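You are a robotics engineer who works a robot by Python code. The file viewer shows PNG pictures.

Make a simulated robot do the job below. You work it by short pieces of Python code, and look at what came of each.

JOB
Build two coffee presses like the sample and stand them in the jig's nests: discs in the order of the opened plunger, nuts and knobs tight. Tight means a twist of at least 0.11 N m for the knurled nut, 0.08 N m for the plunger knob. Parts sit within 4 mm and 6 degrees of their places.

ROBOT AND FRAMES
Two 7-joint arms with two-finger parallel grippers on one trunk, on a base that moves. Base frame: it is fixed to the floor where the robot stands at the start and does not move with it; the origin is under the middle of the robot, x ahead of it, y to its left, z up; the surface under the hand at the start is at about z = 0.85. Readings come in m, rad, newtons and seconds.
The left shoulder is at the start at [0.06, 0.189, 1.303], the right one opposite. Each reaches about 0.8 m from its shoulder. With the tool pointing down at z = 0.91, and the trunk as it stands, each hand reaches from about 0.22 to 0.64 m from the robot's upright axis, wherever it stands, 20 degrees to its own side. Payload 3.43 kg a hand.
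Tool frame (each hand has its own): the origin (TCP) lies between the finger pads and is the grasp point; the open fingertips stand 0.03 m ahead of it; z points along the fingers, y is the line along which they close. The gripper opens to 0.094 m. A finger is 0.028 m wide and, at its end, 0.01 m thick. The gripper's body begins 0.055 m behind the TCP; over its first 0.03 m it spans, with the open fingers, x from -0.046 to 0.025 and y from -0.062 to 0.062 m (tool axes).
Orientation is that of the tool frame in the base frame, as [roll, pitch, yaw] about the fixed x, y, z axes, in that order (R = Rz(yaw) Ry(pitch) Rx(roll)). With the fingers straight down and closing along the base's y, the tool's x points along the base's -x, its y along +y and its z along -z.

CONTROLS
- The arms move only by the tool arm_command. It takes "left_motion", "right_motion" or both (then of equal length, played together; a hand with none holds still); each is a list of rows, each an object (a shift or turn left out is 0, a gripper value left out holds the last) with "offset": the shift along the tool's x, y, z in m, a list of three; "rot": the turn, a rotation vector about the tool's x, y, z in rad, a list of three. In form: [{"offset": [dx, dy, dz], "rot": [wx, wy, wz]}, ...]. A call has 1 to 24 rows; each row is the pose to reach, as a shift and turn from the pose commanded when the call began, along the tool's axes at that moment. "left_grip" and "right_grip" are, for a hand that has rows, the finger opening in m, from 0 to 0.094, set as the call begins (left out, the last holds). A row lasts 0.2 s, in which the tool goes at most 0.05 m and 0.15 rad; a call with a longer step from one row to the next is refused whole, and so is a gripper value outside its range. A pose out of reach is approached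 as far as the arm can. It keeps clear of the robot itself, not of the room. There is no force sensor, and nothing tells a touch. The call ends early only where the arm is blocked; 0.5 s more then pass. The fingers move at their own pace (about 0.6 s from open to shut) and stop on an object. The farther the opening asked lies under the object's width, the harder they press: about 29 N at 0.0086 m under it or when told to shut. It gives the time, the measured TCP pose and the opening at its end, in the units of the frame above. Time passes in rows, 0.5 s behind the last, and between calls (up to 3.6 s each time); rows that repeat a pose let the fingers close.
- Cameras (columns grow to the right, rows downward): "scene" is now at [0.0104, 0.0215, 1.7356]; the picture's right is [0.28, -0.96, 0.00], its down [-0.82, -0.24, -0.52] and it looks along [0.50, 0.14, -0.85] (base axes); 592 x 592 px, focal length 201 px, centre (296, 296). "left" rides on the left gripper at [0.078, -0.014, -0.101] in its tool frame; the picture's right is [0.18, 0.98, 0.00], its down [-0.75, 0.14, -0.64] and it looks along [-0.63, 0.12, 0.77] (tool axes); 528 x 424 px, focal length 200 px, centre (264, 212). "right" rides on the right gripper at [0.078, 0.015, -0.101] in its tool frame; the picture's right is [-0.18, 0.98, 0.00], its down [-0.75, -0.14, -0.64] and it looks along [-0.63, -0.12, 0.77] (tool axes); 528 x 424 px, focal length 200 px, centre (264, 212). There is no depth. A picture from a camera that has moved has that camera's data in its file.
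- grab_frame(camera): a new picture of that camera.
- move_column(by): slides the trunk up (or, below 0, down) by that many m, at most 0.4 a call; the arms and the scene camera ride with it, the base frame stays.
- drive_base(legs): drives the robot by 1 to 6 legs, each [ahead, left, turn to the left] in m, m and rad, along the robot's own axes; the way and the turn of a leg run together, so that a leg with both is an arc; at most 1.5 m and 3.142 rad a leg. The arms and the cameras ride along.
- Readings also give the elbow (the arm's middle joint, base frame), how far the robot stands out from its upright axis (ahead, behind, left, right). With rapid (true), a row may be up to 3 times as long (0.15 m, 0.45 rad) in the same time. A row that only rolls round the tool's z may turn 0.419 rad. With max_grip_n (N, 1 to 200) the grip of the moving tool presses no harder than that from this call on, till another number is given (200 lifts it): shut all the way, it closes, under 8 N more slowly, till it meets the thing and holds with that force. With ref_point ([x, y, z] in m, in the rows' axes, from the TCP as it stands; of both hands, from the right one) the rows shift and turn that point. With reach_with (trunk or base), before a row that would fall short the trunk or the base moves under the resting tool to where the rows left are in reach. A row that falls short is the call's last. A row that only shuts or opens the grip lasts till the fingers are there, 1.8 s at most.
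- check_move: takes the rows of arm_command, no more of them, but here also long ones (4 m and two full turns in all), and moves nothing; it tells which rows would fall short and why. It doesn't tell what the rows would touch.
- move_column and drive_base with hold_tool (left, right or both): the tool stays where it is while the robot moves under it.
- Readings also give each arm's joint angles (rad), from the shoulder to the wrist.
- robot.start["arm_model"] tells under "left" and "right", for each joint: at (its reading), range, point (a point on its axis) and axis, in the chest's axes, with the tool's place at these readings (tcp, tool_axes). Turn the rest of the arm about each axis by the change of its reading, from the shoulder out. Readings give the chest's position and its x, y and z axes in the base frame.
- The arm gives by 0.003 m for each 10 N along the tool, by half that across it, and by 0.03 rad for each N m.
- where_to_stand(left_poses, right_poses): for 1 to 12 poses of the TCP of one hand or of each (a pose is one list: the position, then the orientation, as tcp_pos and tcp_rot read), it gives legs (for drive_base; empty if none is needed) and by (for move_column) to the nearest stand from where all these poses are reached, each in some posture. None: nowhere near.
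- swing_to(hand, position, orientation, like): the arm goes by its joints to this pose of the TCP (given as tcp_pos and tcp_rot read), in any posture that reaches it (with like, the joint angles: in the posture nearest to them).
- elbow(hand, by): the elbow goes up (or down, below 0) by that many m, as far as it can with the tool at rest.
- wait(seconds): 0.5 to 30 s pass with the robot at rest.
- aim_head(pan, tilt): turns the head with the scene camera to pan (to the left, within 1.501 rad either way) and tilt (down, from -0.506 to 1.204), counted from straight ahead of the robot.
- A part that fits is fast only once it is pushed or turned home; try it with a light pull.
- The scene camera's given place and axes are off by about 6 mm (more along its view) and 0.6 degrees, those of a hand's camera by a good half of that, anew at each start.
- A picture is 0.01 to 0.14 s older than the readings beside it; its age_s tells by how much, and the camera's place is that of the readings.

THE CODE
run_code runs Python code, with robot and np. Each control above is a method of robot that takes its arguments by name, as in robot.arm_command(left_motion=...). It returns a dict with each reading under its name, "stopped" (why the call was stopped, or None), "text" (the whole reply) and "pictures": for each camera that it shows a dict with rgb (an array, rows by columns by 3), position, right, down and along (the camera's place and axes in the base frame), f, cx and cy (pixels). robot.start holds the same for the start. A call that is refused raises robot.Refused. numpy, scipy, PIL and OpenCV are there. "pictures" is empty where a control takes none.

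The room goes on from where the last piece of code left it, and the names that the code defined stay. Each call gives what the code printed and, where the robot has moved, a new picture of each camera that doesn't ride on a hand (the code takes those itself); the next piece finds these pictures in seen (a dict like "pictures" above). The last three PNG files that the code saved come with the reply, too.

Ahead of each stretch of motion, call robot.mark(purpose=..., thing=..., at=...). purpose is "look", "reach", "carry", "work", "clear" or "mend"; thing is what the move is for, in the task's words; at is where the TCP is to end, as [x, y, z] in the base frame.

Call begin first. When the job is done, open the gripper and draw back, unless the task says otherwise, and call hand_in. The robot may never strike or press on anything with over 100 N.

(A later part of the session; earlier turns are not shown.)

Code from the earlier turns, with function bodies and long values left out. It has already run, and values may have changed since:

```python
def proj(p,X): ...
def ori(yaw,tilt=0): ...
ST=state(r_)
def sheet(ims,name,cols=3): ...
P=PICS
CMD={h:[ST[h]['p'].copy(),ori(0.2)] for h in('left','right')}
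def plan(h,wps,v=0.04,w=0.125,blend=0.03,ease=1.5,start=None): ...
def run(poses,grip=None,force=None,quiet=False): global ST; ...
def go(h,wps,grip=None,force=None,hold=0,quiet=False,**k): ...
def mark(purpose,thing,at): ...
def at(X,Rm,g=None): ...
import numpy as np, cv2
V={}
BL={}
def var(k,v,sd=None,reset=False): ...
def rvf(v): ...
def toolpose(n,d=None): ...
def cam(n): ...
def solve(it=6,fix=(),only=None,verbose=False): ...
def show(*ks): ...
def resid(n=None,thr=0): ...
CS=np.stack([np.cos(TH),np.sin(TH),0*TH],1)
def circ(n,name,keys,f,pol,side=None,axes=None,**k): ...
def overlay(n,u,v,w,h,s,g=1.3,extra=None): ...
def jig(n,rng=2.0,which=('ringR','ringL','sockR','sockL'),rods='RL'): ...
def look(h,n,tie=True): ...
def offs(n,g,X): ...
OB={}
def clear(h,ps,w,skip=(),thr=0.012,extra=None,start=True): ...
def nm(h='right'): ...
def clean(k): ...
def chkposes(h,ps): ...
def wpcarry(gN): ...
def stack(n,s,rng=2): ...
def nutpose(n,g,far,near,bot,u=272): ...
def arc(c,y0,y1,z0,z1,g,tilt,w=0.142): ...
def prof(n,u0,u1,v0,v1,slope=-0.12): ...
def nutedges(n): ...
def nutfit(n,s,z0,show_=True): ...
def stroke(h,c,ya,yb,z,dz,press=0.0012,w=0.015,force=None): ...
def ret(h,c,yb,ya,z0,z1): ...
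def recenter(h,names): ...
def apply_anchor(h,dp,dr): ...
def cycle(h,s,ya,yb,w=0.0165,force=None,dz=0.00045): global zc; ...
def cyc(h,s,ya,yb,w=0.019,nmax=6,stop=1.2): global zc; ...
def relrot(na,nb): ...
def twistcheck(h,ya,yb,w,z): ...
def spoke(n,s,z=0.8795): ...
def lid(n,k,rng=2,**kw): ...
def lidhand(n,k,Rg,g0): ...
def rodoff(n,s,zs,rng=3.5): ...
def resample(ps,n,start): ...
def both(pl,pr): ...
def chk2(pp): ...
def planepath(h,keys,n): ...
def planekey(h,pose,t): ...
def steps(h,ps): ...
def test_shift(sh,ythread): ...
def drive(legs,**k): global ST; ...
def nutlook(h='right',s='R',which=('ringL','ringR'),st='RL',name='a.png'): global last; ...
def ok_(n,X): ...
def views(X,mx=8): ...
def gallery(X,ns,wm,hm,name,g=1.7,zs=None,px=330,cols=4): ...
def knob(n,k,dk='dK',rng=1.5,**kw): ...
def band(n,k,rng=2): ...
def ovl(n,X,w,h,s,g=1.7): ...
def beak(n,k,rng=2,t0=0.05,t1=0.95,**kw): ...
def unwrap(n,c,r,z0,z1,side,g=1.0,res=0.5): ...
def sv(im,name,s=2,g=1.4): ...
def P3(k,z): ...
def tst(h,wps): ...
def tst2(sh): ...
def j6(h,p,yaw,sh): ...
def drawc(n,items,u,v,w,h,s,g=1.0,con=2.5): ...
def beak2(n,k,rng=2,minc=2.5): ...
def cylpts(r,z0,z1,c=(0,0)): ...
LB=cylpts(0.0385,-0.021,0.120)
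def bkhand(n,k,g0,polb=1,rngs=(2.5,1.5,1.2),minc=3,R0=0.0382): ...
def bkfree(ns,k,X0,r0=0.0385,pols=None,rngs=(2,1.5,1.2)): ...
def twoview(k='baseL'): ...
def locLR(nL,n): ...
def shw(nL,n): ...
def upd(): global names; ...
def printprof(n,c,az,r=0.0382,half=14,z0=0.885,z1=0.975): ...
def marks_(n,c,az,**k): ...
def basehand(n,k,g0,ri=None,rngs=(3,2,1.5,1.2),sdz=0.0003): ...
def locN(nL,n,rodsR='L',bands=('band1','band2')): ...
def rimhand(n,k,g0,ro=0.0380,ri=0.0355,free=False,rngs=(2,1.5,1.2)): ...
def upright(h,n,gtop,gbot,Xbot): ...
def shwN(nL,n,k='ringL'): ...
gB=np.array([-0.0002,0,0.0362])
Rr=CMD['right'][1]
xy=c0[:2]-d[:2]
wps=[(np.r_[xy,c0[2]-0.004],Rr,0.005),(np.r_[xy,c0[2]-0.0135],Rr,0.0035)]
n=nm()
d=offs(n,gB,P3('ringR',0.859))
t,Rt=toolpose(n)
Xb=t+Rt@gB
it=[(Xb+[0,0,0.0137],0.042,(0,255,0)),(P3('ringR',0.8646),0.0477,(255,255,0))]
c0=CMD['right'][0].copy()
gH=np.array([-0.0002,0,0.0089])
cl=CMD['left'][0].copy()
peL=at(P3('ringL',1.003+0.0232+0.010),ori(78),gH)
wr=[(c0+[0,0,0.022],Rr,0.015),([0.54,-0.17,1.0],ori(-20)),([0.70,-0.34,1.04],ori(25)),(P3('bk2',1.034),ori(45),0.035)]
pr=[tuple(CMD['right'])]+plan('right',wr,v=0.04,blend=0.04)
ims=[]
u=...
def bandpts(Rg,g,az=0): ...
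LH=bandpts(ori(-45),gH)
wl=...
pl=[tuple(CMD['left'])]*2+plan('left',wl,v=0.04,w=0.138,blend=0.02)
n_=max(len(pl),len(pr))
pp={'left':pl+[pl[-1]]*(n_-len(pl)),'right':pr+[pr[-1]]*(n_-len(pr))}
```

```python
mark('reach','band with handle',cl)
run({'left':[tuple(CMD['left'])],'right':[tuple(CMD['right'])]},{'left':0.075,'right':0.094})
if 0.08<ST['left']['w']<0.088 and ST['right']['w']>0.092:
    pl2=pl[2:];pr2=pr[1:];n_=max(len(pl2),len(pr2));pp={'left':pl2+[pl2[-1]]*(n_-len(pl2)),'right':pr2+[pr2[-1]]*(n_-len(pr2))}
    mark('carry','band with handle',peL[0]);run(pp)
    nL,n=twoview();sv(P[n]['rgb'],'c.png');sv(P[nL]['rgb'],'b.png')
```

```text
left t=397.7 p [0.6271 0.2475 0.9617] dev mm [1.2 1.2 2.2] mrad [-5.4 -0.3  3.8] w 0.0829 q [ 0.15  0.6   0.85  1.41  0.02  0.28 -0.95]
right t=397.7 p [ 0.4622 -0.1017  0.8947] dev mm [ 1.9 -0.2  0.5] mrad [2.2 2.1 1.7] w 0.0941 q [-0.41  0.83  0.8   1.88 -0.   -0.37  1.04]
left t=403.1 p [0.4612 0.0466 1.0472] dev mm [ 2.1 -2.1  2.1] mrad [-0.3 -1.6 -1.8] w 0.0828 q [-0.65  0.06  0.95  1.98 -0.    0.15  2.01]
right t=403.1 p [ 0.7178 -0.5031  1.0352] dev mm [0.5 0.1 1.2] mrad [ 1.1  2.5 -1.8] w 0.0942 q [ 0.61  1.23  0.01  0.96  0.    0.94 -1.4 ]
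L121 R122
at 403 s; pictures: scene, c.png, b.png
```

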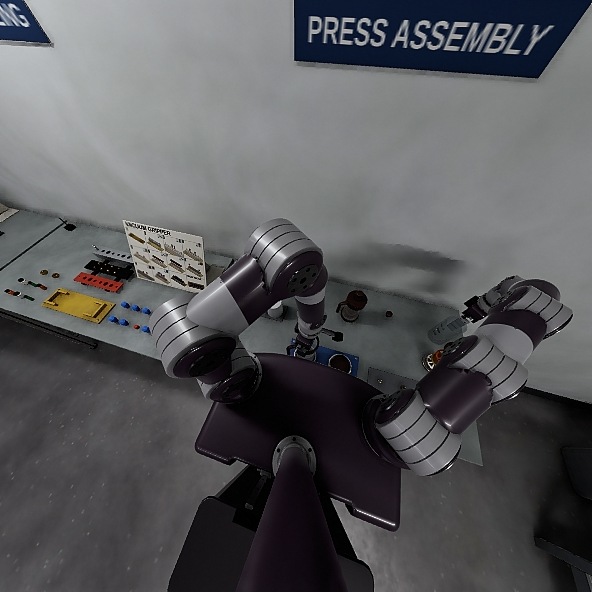

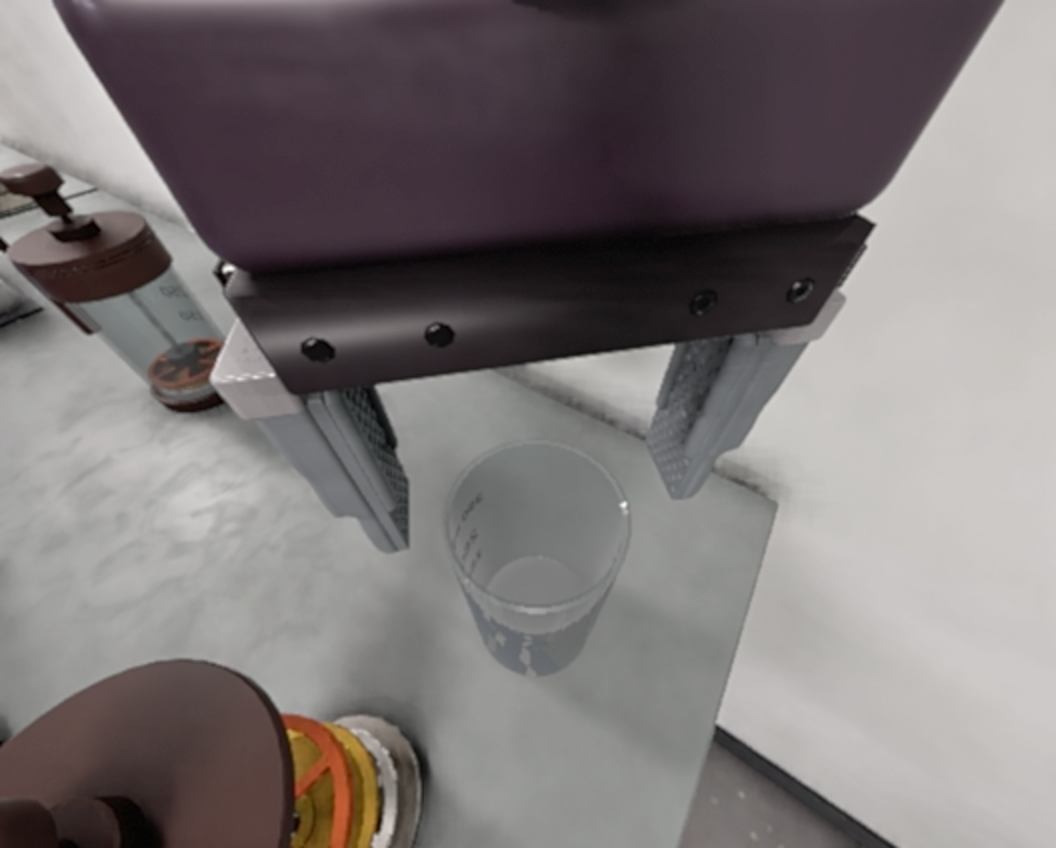

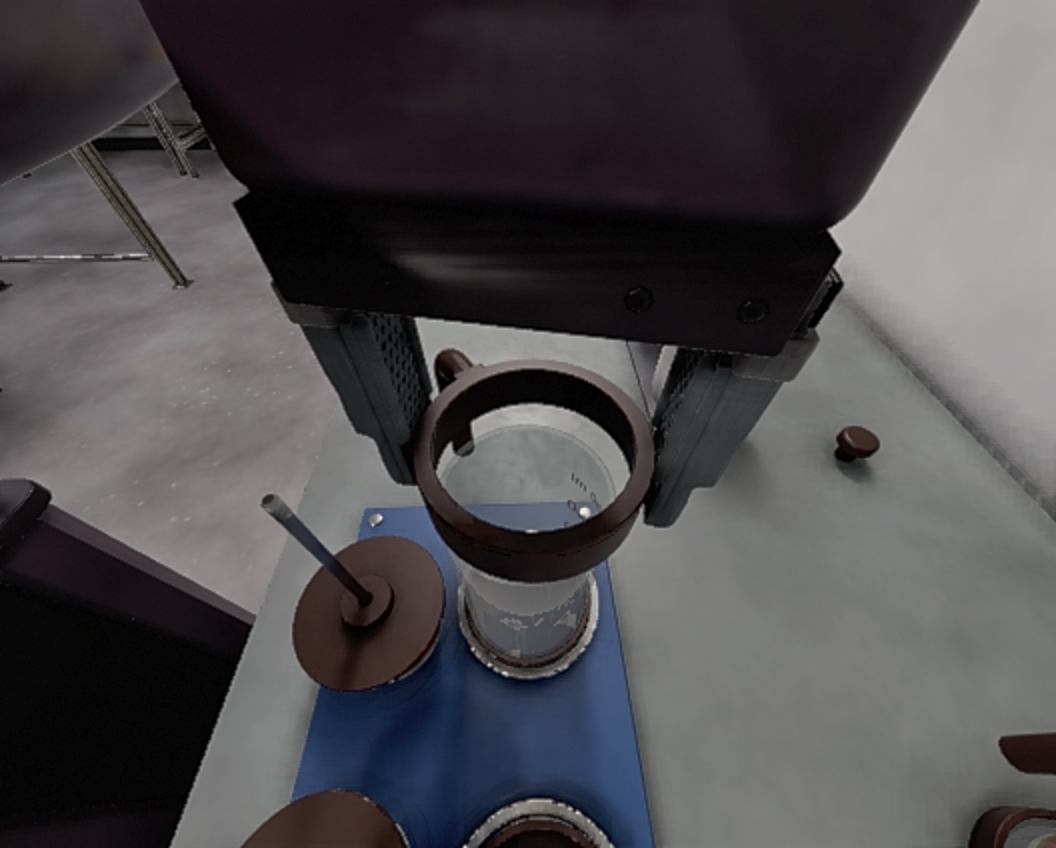

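```python
def locT(n,which=('ringL','ringR'),rods='L',kn=None):
    for rng in(3,2,1.5):
        jig(n,rng,which=which,rods=rods)
        for k in which: BL.pop((n,k+'i','e'),None)
        if kn: knob(n,kn,rng=min(rng,2))
        solve(4,only=['d_'+n])
def bandhand(n,k,g0,rngs=(2.5,1.5,1.2),rin=0.0388):
    clean(k);var(k,np.r_[g0,0,0,rin],[0.0015,0.001,0.0006,0.01,0.005,0.0007],reset=True);n2=n+'h';P[n2]=dict(P[n]);var('d_'+n2,np.zeros(6),1e-7);t,Rt=toolpose(n2);d=V['dH'].copy()
    for kk in list(BL):
        if kk[0]==n2: del BL[kk]
    def f(g,dz,r):
        A=Rt@rvf([g[4],g[3],0])@ori(0).T;return t+Rt@g[:3]+A[:,2]*dz,r,A
    for rng in rngs:
        circ(n2,'ln',[k],lambda g:f(g,0,d[3]),1,rng=rng,minc=15,mask=False,sel=CS[:,0]<-0.3)
        circ(n2,'bn',[k],lambda g:f(g,-d[1],d[2]),-1,rng=rng,minc=10,mask=False,sel=CS[:,0]<-0.6)
        circ(n2,'tf',[k],lambda g:f(g,0,d[2]),-1,rng=rng,minc=25,mask=False,sel=(CS[:,0]>0.5)&(CS[:,1]<0.45))
        circ(n2,'bi',[k],lambda g:f(g,-d[1],g[5]),1,rng=rng,minc=15,mask=False,sel=CS[:,0]>0.4)
        solve(4,only=[k])
    show(k);resid(n2);return V[k].copy()
locT(nL,kn='knobL');resid(nL)
gh=bandhand(nL,'hh1',gH)
var('rimL',np.r_[V['ringL'],1.002,0.0378],[0.0015,0.0015,0.0006,0.0003],reset=True)
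t,Rt=toolpose(nL);Xh=t+Rt@gh[:3]
it=[(np.r_[V['rimL'][:3]],0.0378,(255,0,0))]
u=proj(cam(nL),Xh-[0,0,0.02])
sheet([overlay(nL+'h',u[0],u[1],150,150,6,1.7),drawc(nL,it,u[0],u[1],150,150,6,con=2)],'a.png',2)
d=offs(nL,gh[:3],P3('ringL',1.002))
```

```text
('L121', 'cmd', 'c') 6 rms 1.06 [ 1.4 -0.6  1.9 -0.7  0.1 -0.6]
('L121', 'ringLo', 'e') 41 rms 1.30 
('L121', 'ringRo', 'e') 19 rms 0.90 
('L121', 'rodL1', 'e') 28 rms 0.54 
('L121', 'rodL-1', 'e') 32 rms 0.66 
('L121', 'knobLc1', 'e') 40 rms 0.14 
('L121', 'knobLc-1', 'e') 40 rms 0.13 
('L121', 'knobLs1', 'e') 40 rms 0.57 
('L121', 'knobLs-1', 'e') 40 rms 1.19 
('L121', 'knobLt', 'e') 37 rms 0.59 
hh1 [-0.3 -0.1  7.4 -4.  -0.2 37.8] +- [0.1 0.1 0.2 2.9 2.8 0.2]
('L121h', 'ln', 'e') 27 rms 1.09 
('L121h', 'bn', 'e') 21 rms 0.43 
('L121h', 'tf', 'e') 7 rms 0.42 
('L121h', 'bi', 'e') 25 rms 0.27 
part-target mm [ 2.19 -1.36 38.07]  true-cmd mm [ 2.08 -1.46  2.37] mrad [-2.4 -0.2 -2.2]
at 403 s; pictures: a.png
```

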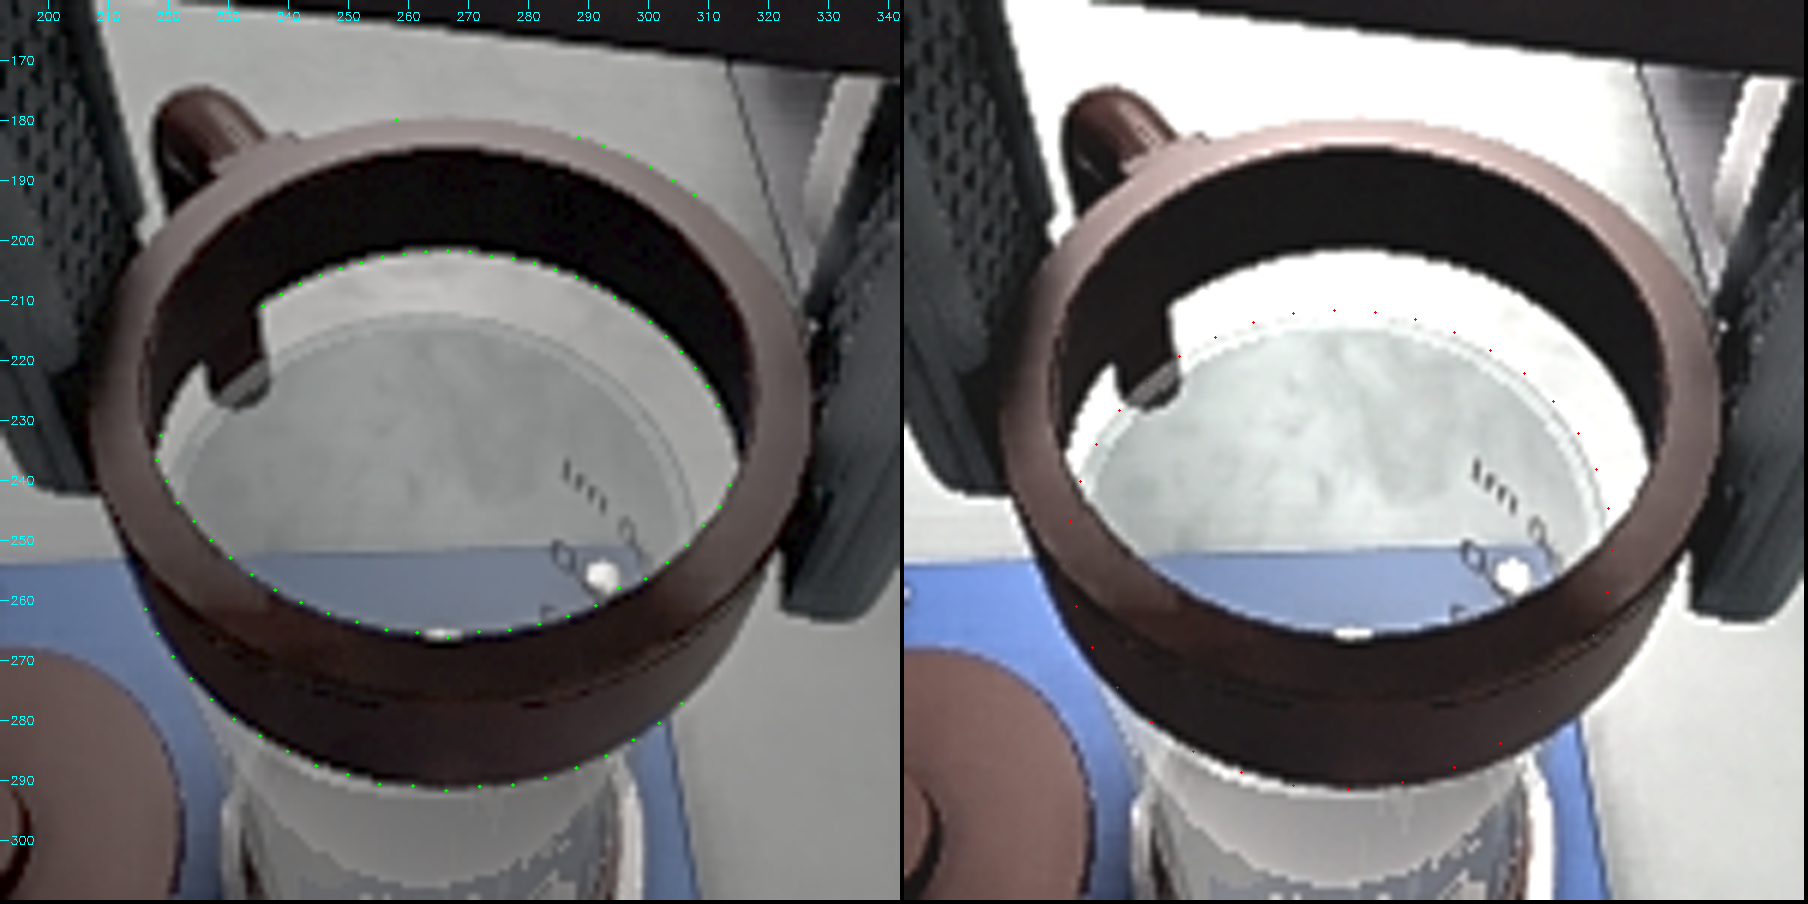

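```python
def rimfit(n,k='rimL',rngs=(2,1.5,1.2),minc=3):
    az=np.arctan2(*(cam(n)['position'][:2]-V[k][:2])[::-1]);dd=CS[:,:2]@[np.cos(az),np.sin(az)]
    for rng in rngs:
        circ(n,k+'o',[k],lambda g:(g[:3],g[3]),-1,rng=rng,minc=minc,mask=False,sel=dd<-0.2)
        solve(4,only=[k])
    show(k);return V[k].copy()
rl=rimfit(nL);print((rl[:2]-V['ringL'])*1e3)
t,Rt=toolpose(nL);gbot=gh[:3]+[0,0,0.0232];d=offs(nL,gbot,rl[:3])
# right hand: beaker 2
for rng in(3,2,1.5): beak2(n,'bk2',rng);solve(4,only=['d_'+n])
dR=offs(n,np.zeros(3),P3('bk2',1.034));resid(n)
cl=CMD['left'][0].copy();Rl=CMD['left'][1];cr=CMD['right'][0].copy();Rr=CMD['right'][1]
pl=plan('left',[(cl-[d[0],d[1],d[2]-0.004],Rl,0.005)],blend=0)
pr=plan('right',[(np.r_[cr[:2]-dR[:2]*0.8,0.970],Rr,0.02)],blend=0)
pp=both(pl,pr)
if np.linalg.norm(dR[:2])<0.004 and np.linalg.norm(d[:2])<0.004 and chk2(pp):
    mark('carry','band with handle',cl-d-[0,0,0.02]);run(pp)
    nL,n=twoview();locT(nL,kn='knobL');gh2=bandhand(nL,'hh1b',gh[:3]);rl2=rimfit(nL);d=offs(nL,gh2[:3]+[0,0,0.0232],rl2[:3])
    for rng in(3,2,1.5): beak2(n,'bk2',rng);solve(4,only=['d_'+n])
    dR=offs(n,np.zeros(3),P3('bk2',0.971));print(np.round(Rr.T@dR*1e3,1));nRk=n
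    u=proj(cam(nL),rl2[:3]+[0,0,0.01]);sheet([overlay(nL,u[0],u[1],150,150,6,1.7),ovl(n,P3('bk2',0.95),180,180,5,1.4)],'a.png',2)
```

```text
rimL [ 458.5   48.4 1002.2   38. ] +- [0.2 0.5 0.5 0.2]
[-0.5365 -0.4418]
part-target mm [ 2.73 -0.98 14.71]  true-cmd mm [ 2.08 -1.52  2.37] mrad [-2.4 -0.2 -2.2]
part-target mm [1.64 0.42 0.57]  true-cmd mm [1.64 0.42 0.57] mrad [ 1.1  1.3 -0.3]
('R122', 'cmd', 'c') 6 rms 0.71 [ 1.2  0.5 -0.5  0.7  0.6 -0.4]
('R122', 'bk2t', 'e') 32 rms 0.80 
('R122', 'bk2b', 'e') 21 rms 0.41 
('R122', 'bk2s1', 'e') 38 rms 0.53 
('R122', 'bk2s-1', 'e') 40 rms 0.49 
5 every row is in reach
left t=405.3 p [0.4567 0.0492 1.0354] dev mm [ 0.4 -0.4  1. ] mrad [-0.3 -1.6 -1.8] w 0.0828 q [-0.65  0.09  0.98  1.96 -0.01  0.1   2.02]
right t=405.3 p [ 0.7162 -0.5045  0.9696] dev mm [ 0.2 -1.  -0.4] mrad [ 1.1  2.5 -1.8] w 0.0942 q [ 0.62  1.38  0.03  0.86  0.    0.87 -1.4 ]
L123 R124
hh1b [-0.2 -0.1  7.1 -1.7  0.6 37.7] +- [0.1 0.1 0.2 2.9 2.8 0.1]
('L123h', 'ln', 'e') 25 rms 0.88 
('L123h', 'bn', 'e') 21 rms 0.47 
('L123h', 'tf', 'e') 10 rms 0.22 
('L123h', 'bi', 'e') 25 rms 0.27 
rimL [ 458.5   48.4 1002.    38. ] +- [0.1 0.5 0.5 0.2]
part-target mm [-1.55  0.66  2.92]  true-cmd mm [ 0.51 -0.79  0.83] mrad [-2.2 -0.4 -2. ]
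part-target mm [-1.3  -0.56  0.1 ]  true-cmd mm [ 0.01 -0.22  1.1 ] mrad [ 0.7  0.2 -0.8]
[ 1.3  0.5 -0.1]
at 405 s; pictures: scene, a.png
```

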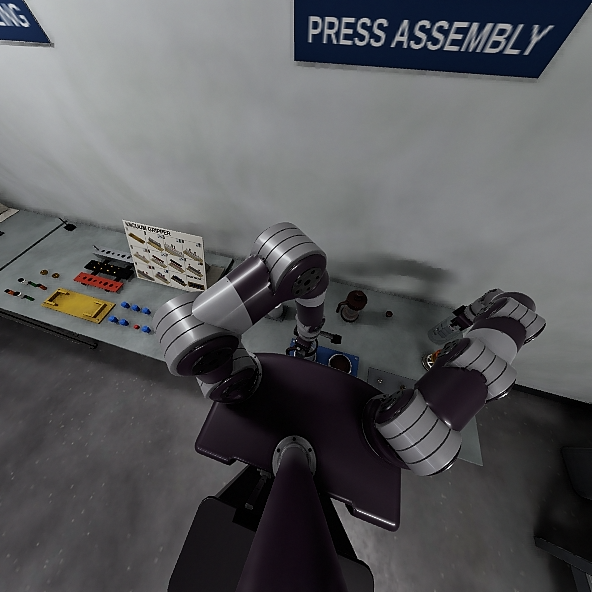

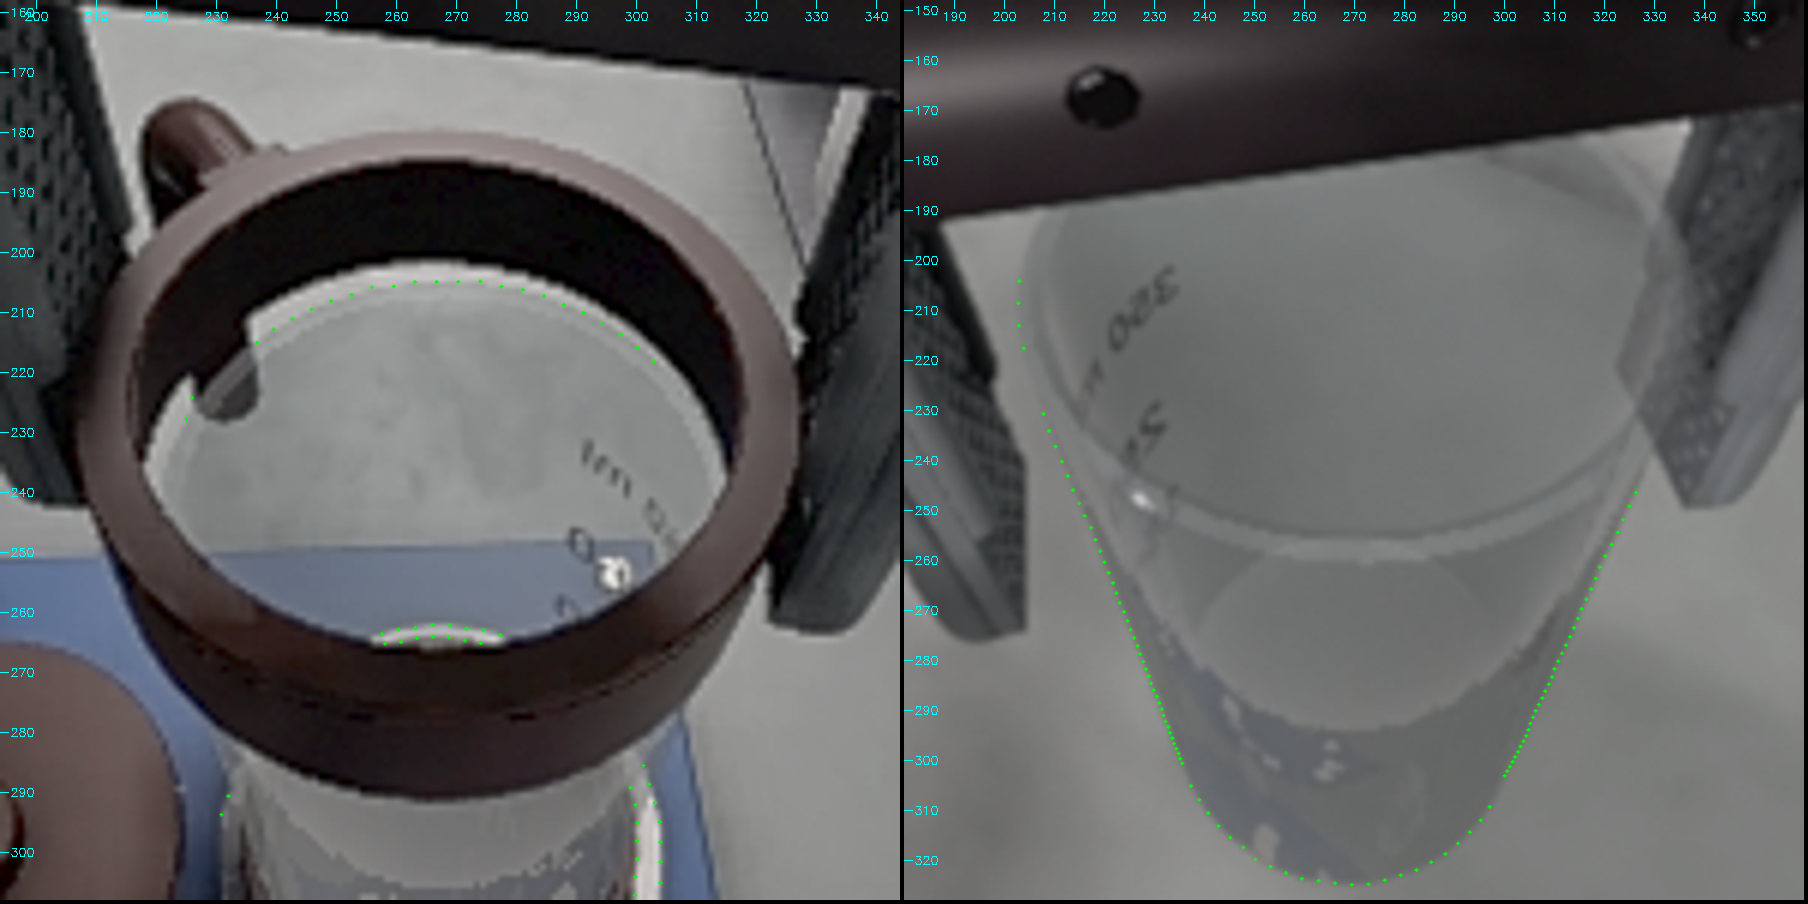

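```python
cl=CMD['left'][0].copy()
wps=[(cl+[0.0014,-0.0006,-0.001],Rl,0.002),(cl+[0.0014,-0.0006,-0.008],Rl,0.003)]
go('left',wps,blend=0)
nL=nm('left');look('left',nL);locT(nL,kn='knobL');gh3=bandhand(nL,'hh1c',gh2[:3]);d=offs(nL,gh3[:3]+[0,0,0.0232],rl2[:3])
u=proj(cam(nL),rl2[:3]+[0,0,0.01]);sheet([drawc(nL,[(rl2[:3],0.038,(255,0,0))],u[0],u[1]+15,150,170,6,con=1.8)],'a.png',1)
```

```text
left t=406.8 p [0.4586 0.0483 1.0268] dev mm [ 0.9 -0.8  0.4] mrad [-0.3 -1.6 -1.8] w 0.0827 q [-0.65  0.12  0.99  1.94 -0.01  0.09  2.02]
hh1c [-0.4 -0.1  7.1 22.7  0.3 37.5] +- [0.1 0.1 0.2 2.9 2.7 0.1]
('L125h', 'ln', 'e') 25 rms 1.21 
('L125h', 'bn', 'e') 21 rms 0.37 
('L125h', 'tf', 'e') 16 rms 0.38 
('L125h', 'bi', 'e') 25 rms 0.35 
part-target mm [ 0.79  0.29 -5.11]  true-cmd mm [ 1.41 -0.72  0.71] mrad [-1.7  0.  -1.5]
at 407 s; pictures: scene, a.png
```

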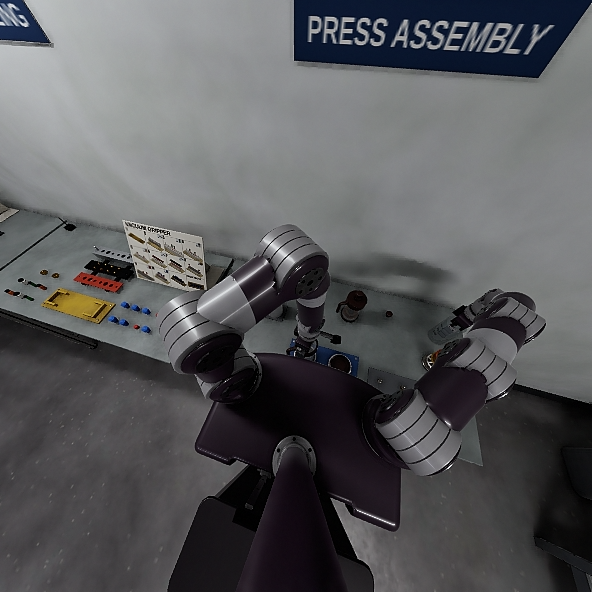

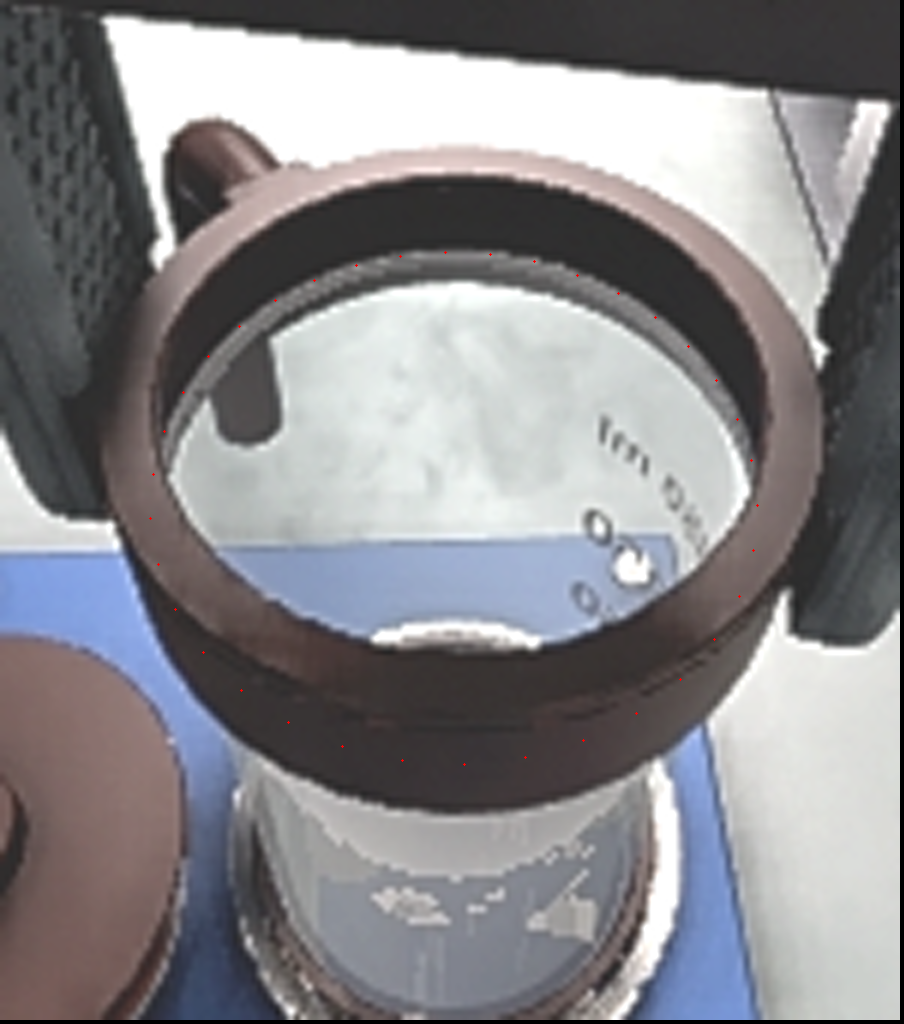

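```python
cl=CMD['left'][0].copy()
wps=[(cl+[-0.0004,-0.0002,-0.0235],Rl,0.004)]
mark('work','band with handle',cl-[0,0,0.0155]);go('left',wps,blend=0)
def bandlook(k,rim):
    nL=nm('left');look('left',nL);locT(nL,kn='knobL');g=bandhand(nL,k,gh3[:3]);d=offs(nL,g[:3],rim[:3]);t,Rt=toolpose(nL);print(nL,'band top',t+Rt@g[:3])
    u=proj(cam(nL),rim[:3]-[0,0,0.01]);return nL,g,drawc(nL,[(rim[:3],0.038,(255,0,0))],u[0],u[1]+25,150,180,5,con=1.8)
nL,g,imA=bandlook('hh1d',rl2);nPress=nL;sheet([imA],'a.png',1)
```

```text
left t=408.3 p [0.4577 0.0473 1.0115] dev mm [ 0.4 -1.6  8.6] mrad [ 1.6 -2.  -1.8] w 0.0832 q [-0.65  0.15  1.03  1.89 -0.02  0.06  2.03]
hh1d [-0.2 -0.1  7.  -7.3 -1.3 37.5] +- [0.1 0.1 0.2 3.  2.8 0.1]
('L126h', 'ln', 'e') 28 rms 0.68 
('L126h', 'bn', 'e') 21 rms 0.39 
('L126h', 'tf', 'e') 13 rms 0.48 
('L126h', 'bi', 'e') 25 rms 0.35 
part-target mm [-0.17 -0.09  3.05]  true-cmd mm [ 0.85 -0.71  9.11] mrad [-0.9 -0.8 -2.1]
L126 band top [0.4583 0.0483 1.005 ]
at 408 s; pictures: scene, a.png
```

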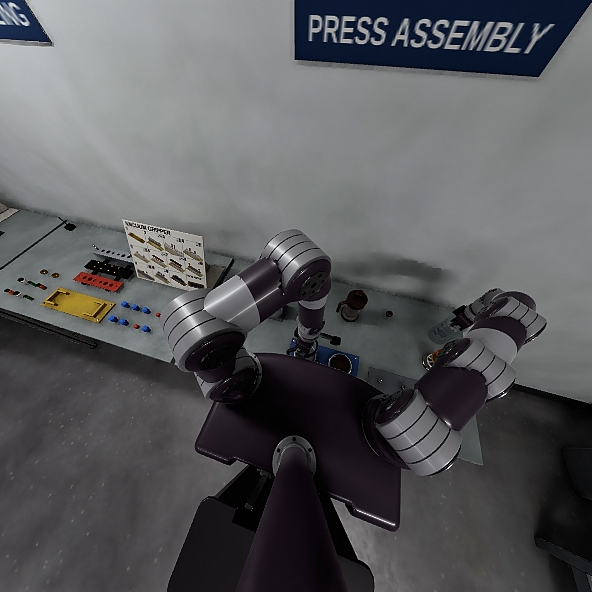

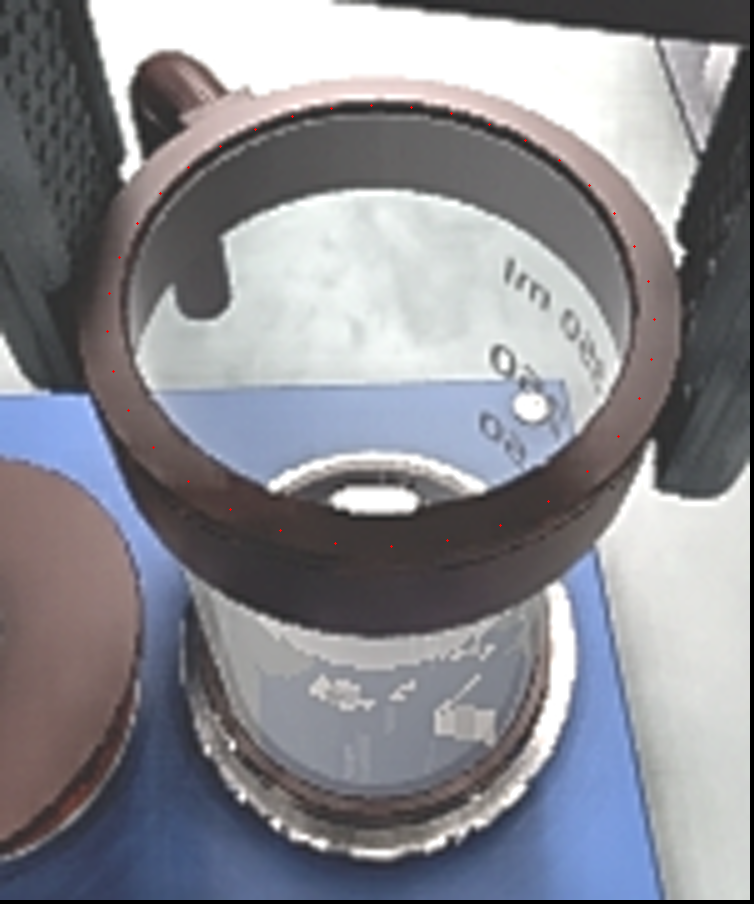

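```python
cl=CMD['left'][0].copy()
mark('work','band with handle',cl+[0,0,0.0125]);go('left',[(cl+[0,0,0.0125],Rl,0.006)],blend=0)
nL,g,imB=bandlook('hh1e',rl2);sheet([imA,imB],'a.png',2)
for k in(nPress,nL): print(k,marks_(k,rl2[:2],35,z0=0.92,z1=0.985))
```

```text
left t=409.4 p [0.4581 0.0472 1.0154] dev mm [ 0.8 -1.6  0. ] mrad [-0.3 -1.6 -1.8] w 0.0831 q [-0.65  0.13  1.03  1.91 -0.01  0.07  2.02]
hh1e [-0.2 -0.1  6.8 -9.  -2.9 37.5] +- [0.1 0.1 0.2 2.9 2.7 0.1]
('L127h', 'ln', 'e') 24 rms 1.00 
('L127h', 'bn', 'e') 21 rms 0.36 
('L127h', 'tf', 'e') 16 rms 0.36 
('L127h', 'bi', 'e') 25 rms 0.42 
part-target mm [0.12 0.16 7.09]  true-cmd mm [ 1.12 -0.43  0.47] mrad [-2.1  0.3 -1.9]
L127 band top [0.4586 0.0486 1.0091]
L126 [(0.9258, 11.0), (0.9432, 17.7), (0.9684, 11.0)]
L127 [(0.927, 8.3), (0.9446, 17.2), (0.9698, 13.6)]
at 409 s; pictures: scene, a.png
```

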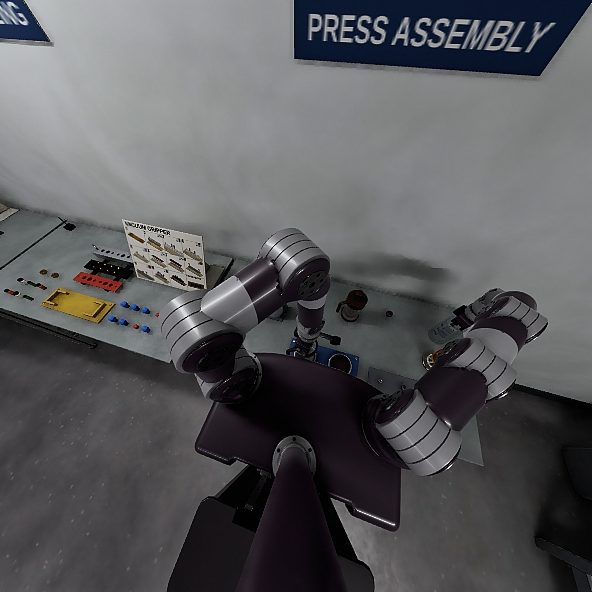

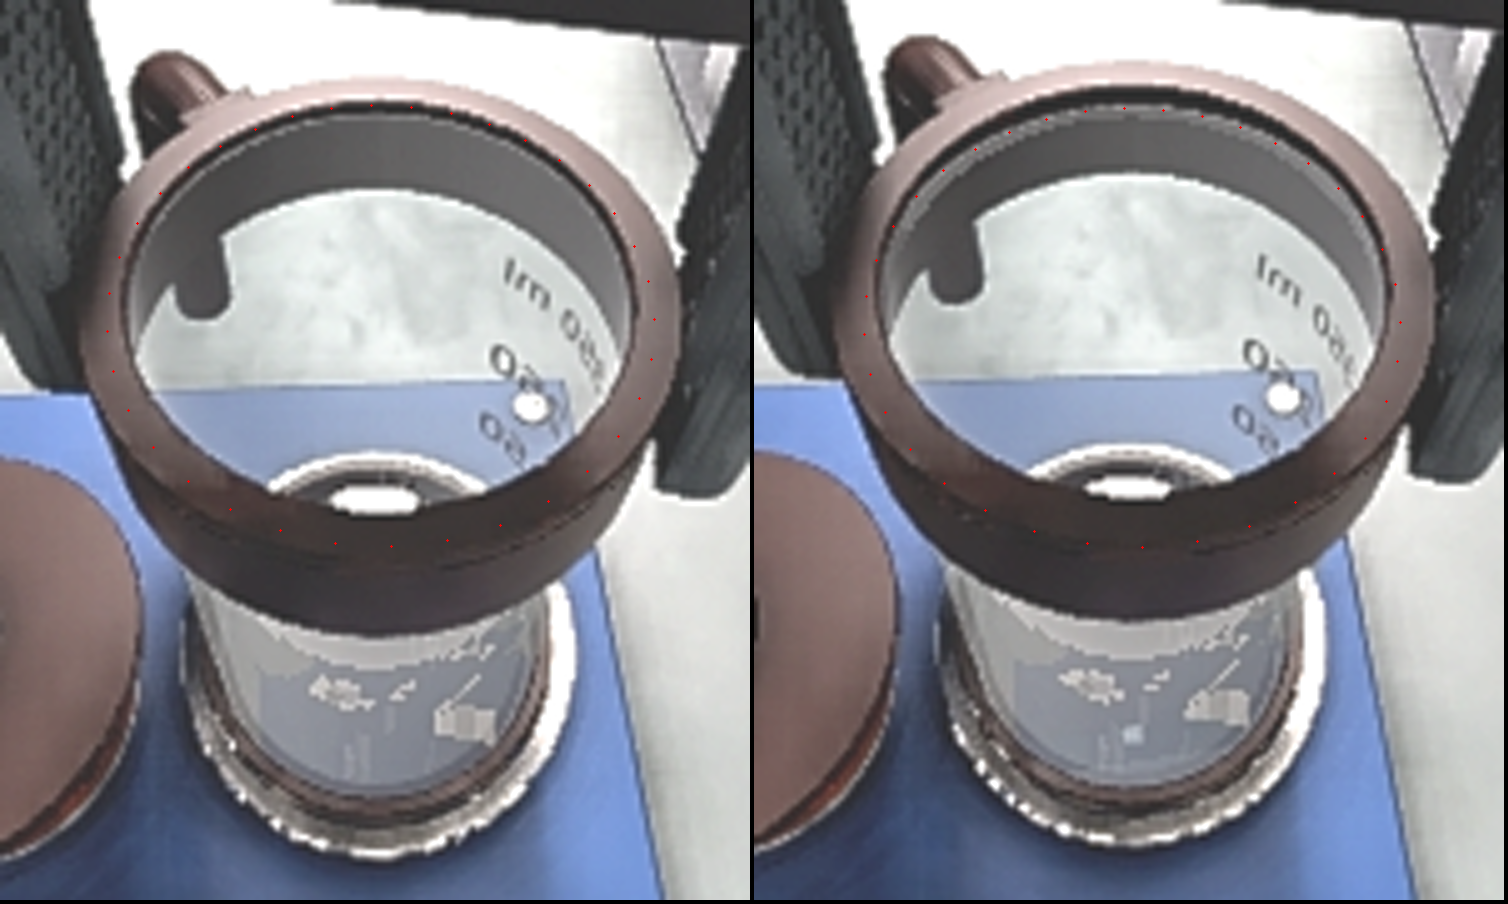

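```python
cl=CMD['left'][0].copy()
mark('carry','band with handle',cl-[0,0,0.004]);go('left',[(cl+[0,0,-0.0048],Rl,0.004)],blend=0)
nL,g,imB=bandlook('hh1f',rl2)
def azprof(n,c,z,az0,r=0.0382,half=45):
    cm=cam(n);A=np.radians(az0+np.arange(-half,half+0.1,0.5));Z=z+np.arange(-0.004,0.0041,0.0005);AA,ZZ=np.meshgrid(A,Z)
    uv=proj(cm,np.stack([c[0]+r*np.cos(AA),c[1]+r*np.sin(AA),ZZ],-1)).astype(np.float32)
    im=cv2.remap(P[n]['rgb'],uv[...,0]-0.5,uv[...,1]-0.5,cv2.INTER_CUBIC).astype(float);im=np.clip((im-np.median(im))*3+150,0,255).astype(np.uint8)
    im=cv2.resize(im,None,fx=5,fy=5,interpolation=cv2.INTER_CUBIC)
    for a in range(-40,41,10): x=int((a+half)*10+2);cv2.line(im,(x,0),(x,8),(0,0,255),1);cv2.putText(im,str(int(round(az0+a))),(x-10,20),0,0.4,(0,0,255),1)
    cv2.putText(im,n,(3,78),0,0.5,(255,0,0),1);return im
ims=[azprof('L127',rl2[:2],0.9425,35),azprof('R115',V['ringL'],0.9415,35),azprof('R40',V['smp'],0.9335,35),azprof('L63',V['smp'],0.9335,35),azprof('R56',V['smp'],0.9335,35),azprof('R85',V['bk2'],0.9305,107),azprof('R83',V['bk2'],0.9305,107),azprof('L88',V['bk2'],0.9305,107),azprof('R122',V['bk2'],0.9305,107)]
sheet(ims,'a.png',1)
OB['bkL']=(rl2[0],rl2[1],0.0417,1.006);e=np.array([np.cos(np.radians(123)),np.sin(np.radians(123))]);OB['hL']=(*(rl2[:2]+e*0.066),0.014,1.006);OB.pop('bk2',None)
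cl=CMD['left'][0].copy();cr=CMD['right'][0].copy()
wl=[(cl+[0,0,0.04],Rl,0.02),([0.55,0.2,1.055],ori(20)),(P3('band2',1.003),ori(-45))]
pl=plan('left',wl,v=0.04,w=0.138,blend=0.025);clear('left',pl,0.094,thr=0.03)
gbk=np.array([-0.0013,0,0.1197]);pe=at(P3('ringR',0.881),ori(-27.5),gbk)
wr=[(cr+[0,0,0.033],ori(45),0.018),([0.705,-0.375,1.004],ori(35)),([0.56,-0.19,1.006],ori(-10)),(pe[0],pe[1],0.025)]
pr=plan('right',wr,v=0.04,blend=0.04);clear('right',pr[2:],0.077,thr=0.03,extra=LB,start=False)
n_=max(len(pl),len(pr));pp={'left':pl+[pl[-1]]*(n_-len(pl)),'right':pr+[pr[-1]]*(n_-len(pr))};print(len(pl),len(pr))
print('hand distance',np.round([np.linalg.norm((a[0]-b[0])[:2]) for a,b in zip(pp['left'],pp['right'])],3));ok=chk2(pp)
```

```text
left t=410.3 p [0.4583 0.0485 1.0117] dev mm [ 1.  -0.4  1.1] mrad [-0.8 -3.5 -1.8] w 0.0831 q [-0.65  0.14  1.03  1.9  -0.01  0.06  2.02]
hh1f [-0.2 -0.1  6.8 -8.6 -2.7 37.5] +- [0.1 0.1 0.2 2.9 2.8 0.1]
('L128h', 'ln', 'e') 28 rms 0.58 
('L128h', 'bn', 'e') 21 rms 0.33 
('L128h', 'tf', 'e') 16 rms 0.34 
('L128h', 'bi', 'e') 25 rms 0.43 
part-target mm [0.36 0.29 3.27]  true-cmd mm [ 1.38 -0.32  1.45] mrad [-3.2 -1.7 -1.6]
L128 band top [0.4588 0.0487 1.0052]
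clear: {'finger-rodL': (np.float64(21.3), 0), 'finger-bkL': (np.float64(4.1), 0), 'finger-hL': (np.float64(13.5), 2), 'finger-band2': (np.float64(21.6), 18), 'finger-band2H': (np.float64(29.1), 18)}
clear: {'cam-opened': (np.float64(26.7), 0), 'load-floor': (np.float64(21.7), 14), 'load-ringR': (np.float64(15.7), 14), 'load-baseRn': (np.float64(7.7), 14), 'load-lidR': (np.float64(10.2), 14), 'load-stackR': (np.float64(16.7), 14)}
19 18
hand distance [0.61  0.609 0.594 0.571 0.546 0.522 0.501 0.482 0.465 0.45  0.438 0.429 0.433 0.439 0.447 0.457 0.468 0.487 0.494]
19 every row is in reach
at 410 s; pictures: scene, a.png
```

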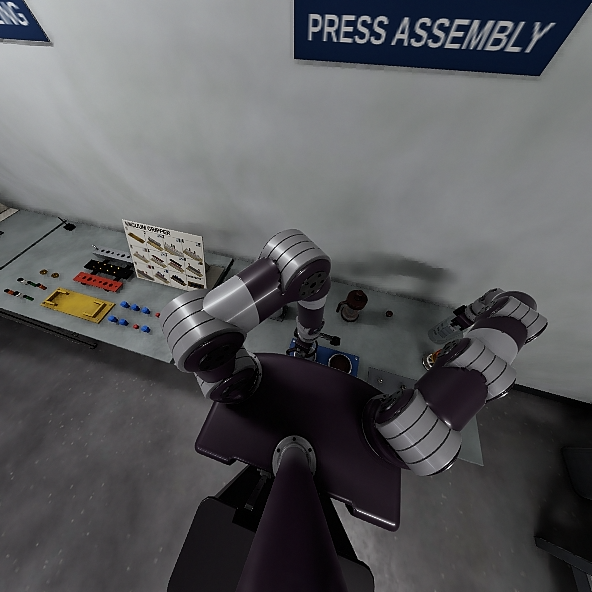

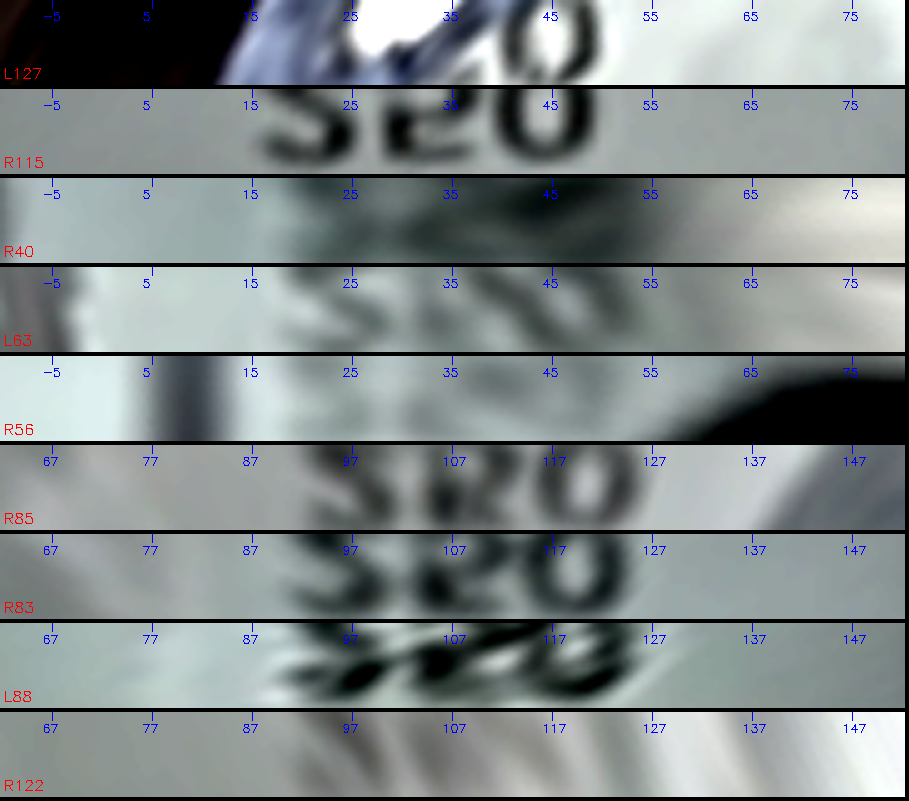

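```python
pe=at(P3('ringR',0.881),ori(-29),gbk)
wr=[(cr+[0,0,0.033],ori(45),0.018),([0.705,-0.375,1.004],ori(35)),([0.56,-0.19,1.006],ori(-10)),(pe[0],pe[1],0.025)]
pr=plan('right',wr,v=0.04,blend=0.04)
n_=max(len(pl),len(pr));pp={'left':pl+[pl[-1]]*(n_-len(pl)),'right':pr+[pr[-1]]*(n_-len(pr))}
mark('reach','beaker',cr)
run({'left':[tuple(CMD['left'])],'right':[tuple(CMD['right'])]},{'left':0.094,'right':0.0675})
if 0.073<ST['right']['w']<0.08 and ST['left']['w']>0.092:
    mark('carry','beaker',pe[0]);run(pp)
    nL,n=twoview();sv(P[n]['rgb'],'c.png');sv(P[nL]['rgb'],'b.png')
```

```text
left t=410.8 p [0.4576 0.0494 1.0121] dev mm [0.3 0.6 1.5] mrad [-0.7 -3.5  0.2] w 0.0942 q [-0.65  0.14  1.04  1.9  -0.01  0.06  2.02]
right t=410.8 p [ 0.7151 -0.5045  0.9708] dev mm [-0.8 -1.   0.8] mrad [ 2.5  4.  -1.8] w 0.0772 q [ 0.62  1.38  0.    0.89  0.    0.87 -1.4 ]
left t=415.8 p [0.6272 0.364  1.0037] dev mm [ 1.1 -0.9  0.7] mrad [-0.3 -4.  -2.2] w 0.0942 q [ 0.45  0.55  0.81  1.32  0.    0.45 -1.24]
right t=415.8 p [ 0.4606 -0.1024  1.0003] dev mm [ 1.3 -1.9 -0.4] mrad [ 3.1 -1.7 -0.4] w 0.0773 q [-0.41  0.56  0.56  2.28 -0.01 -0.27  0.92]
L129 R130
at 416 s; pictures: scene, c.png, b.png
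```

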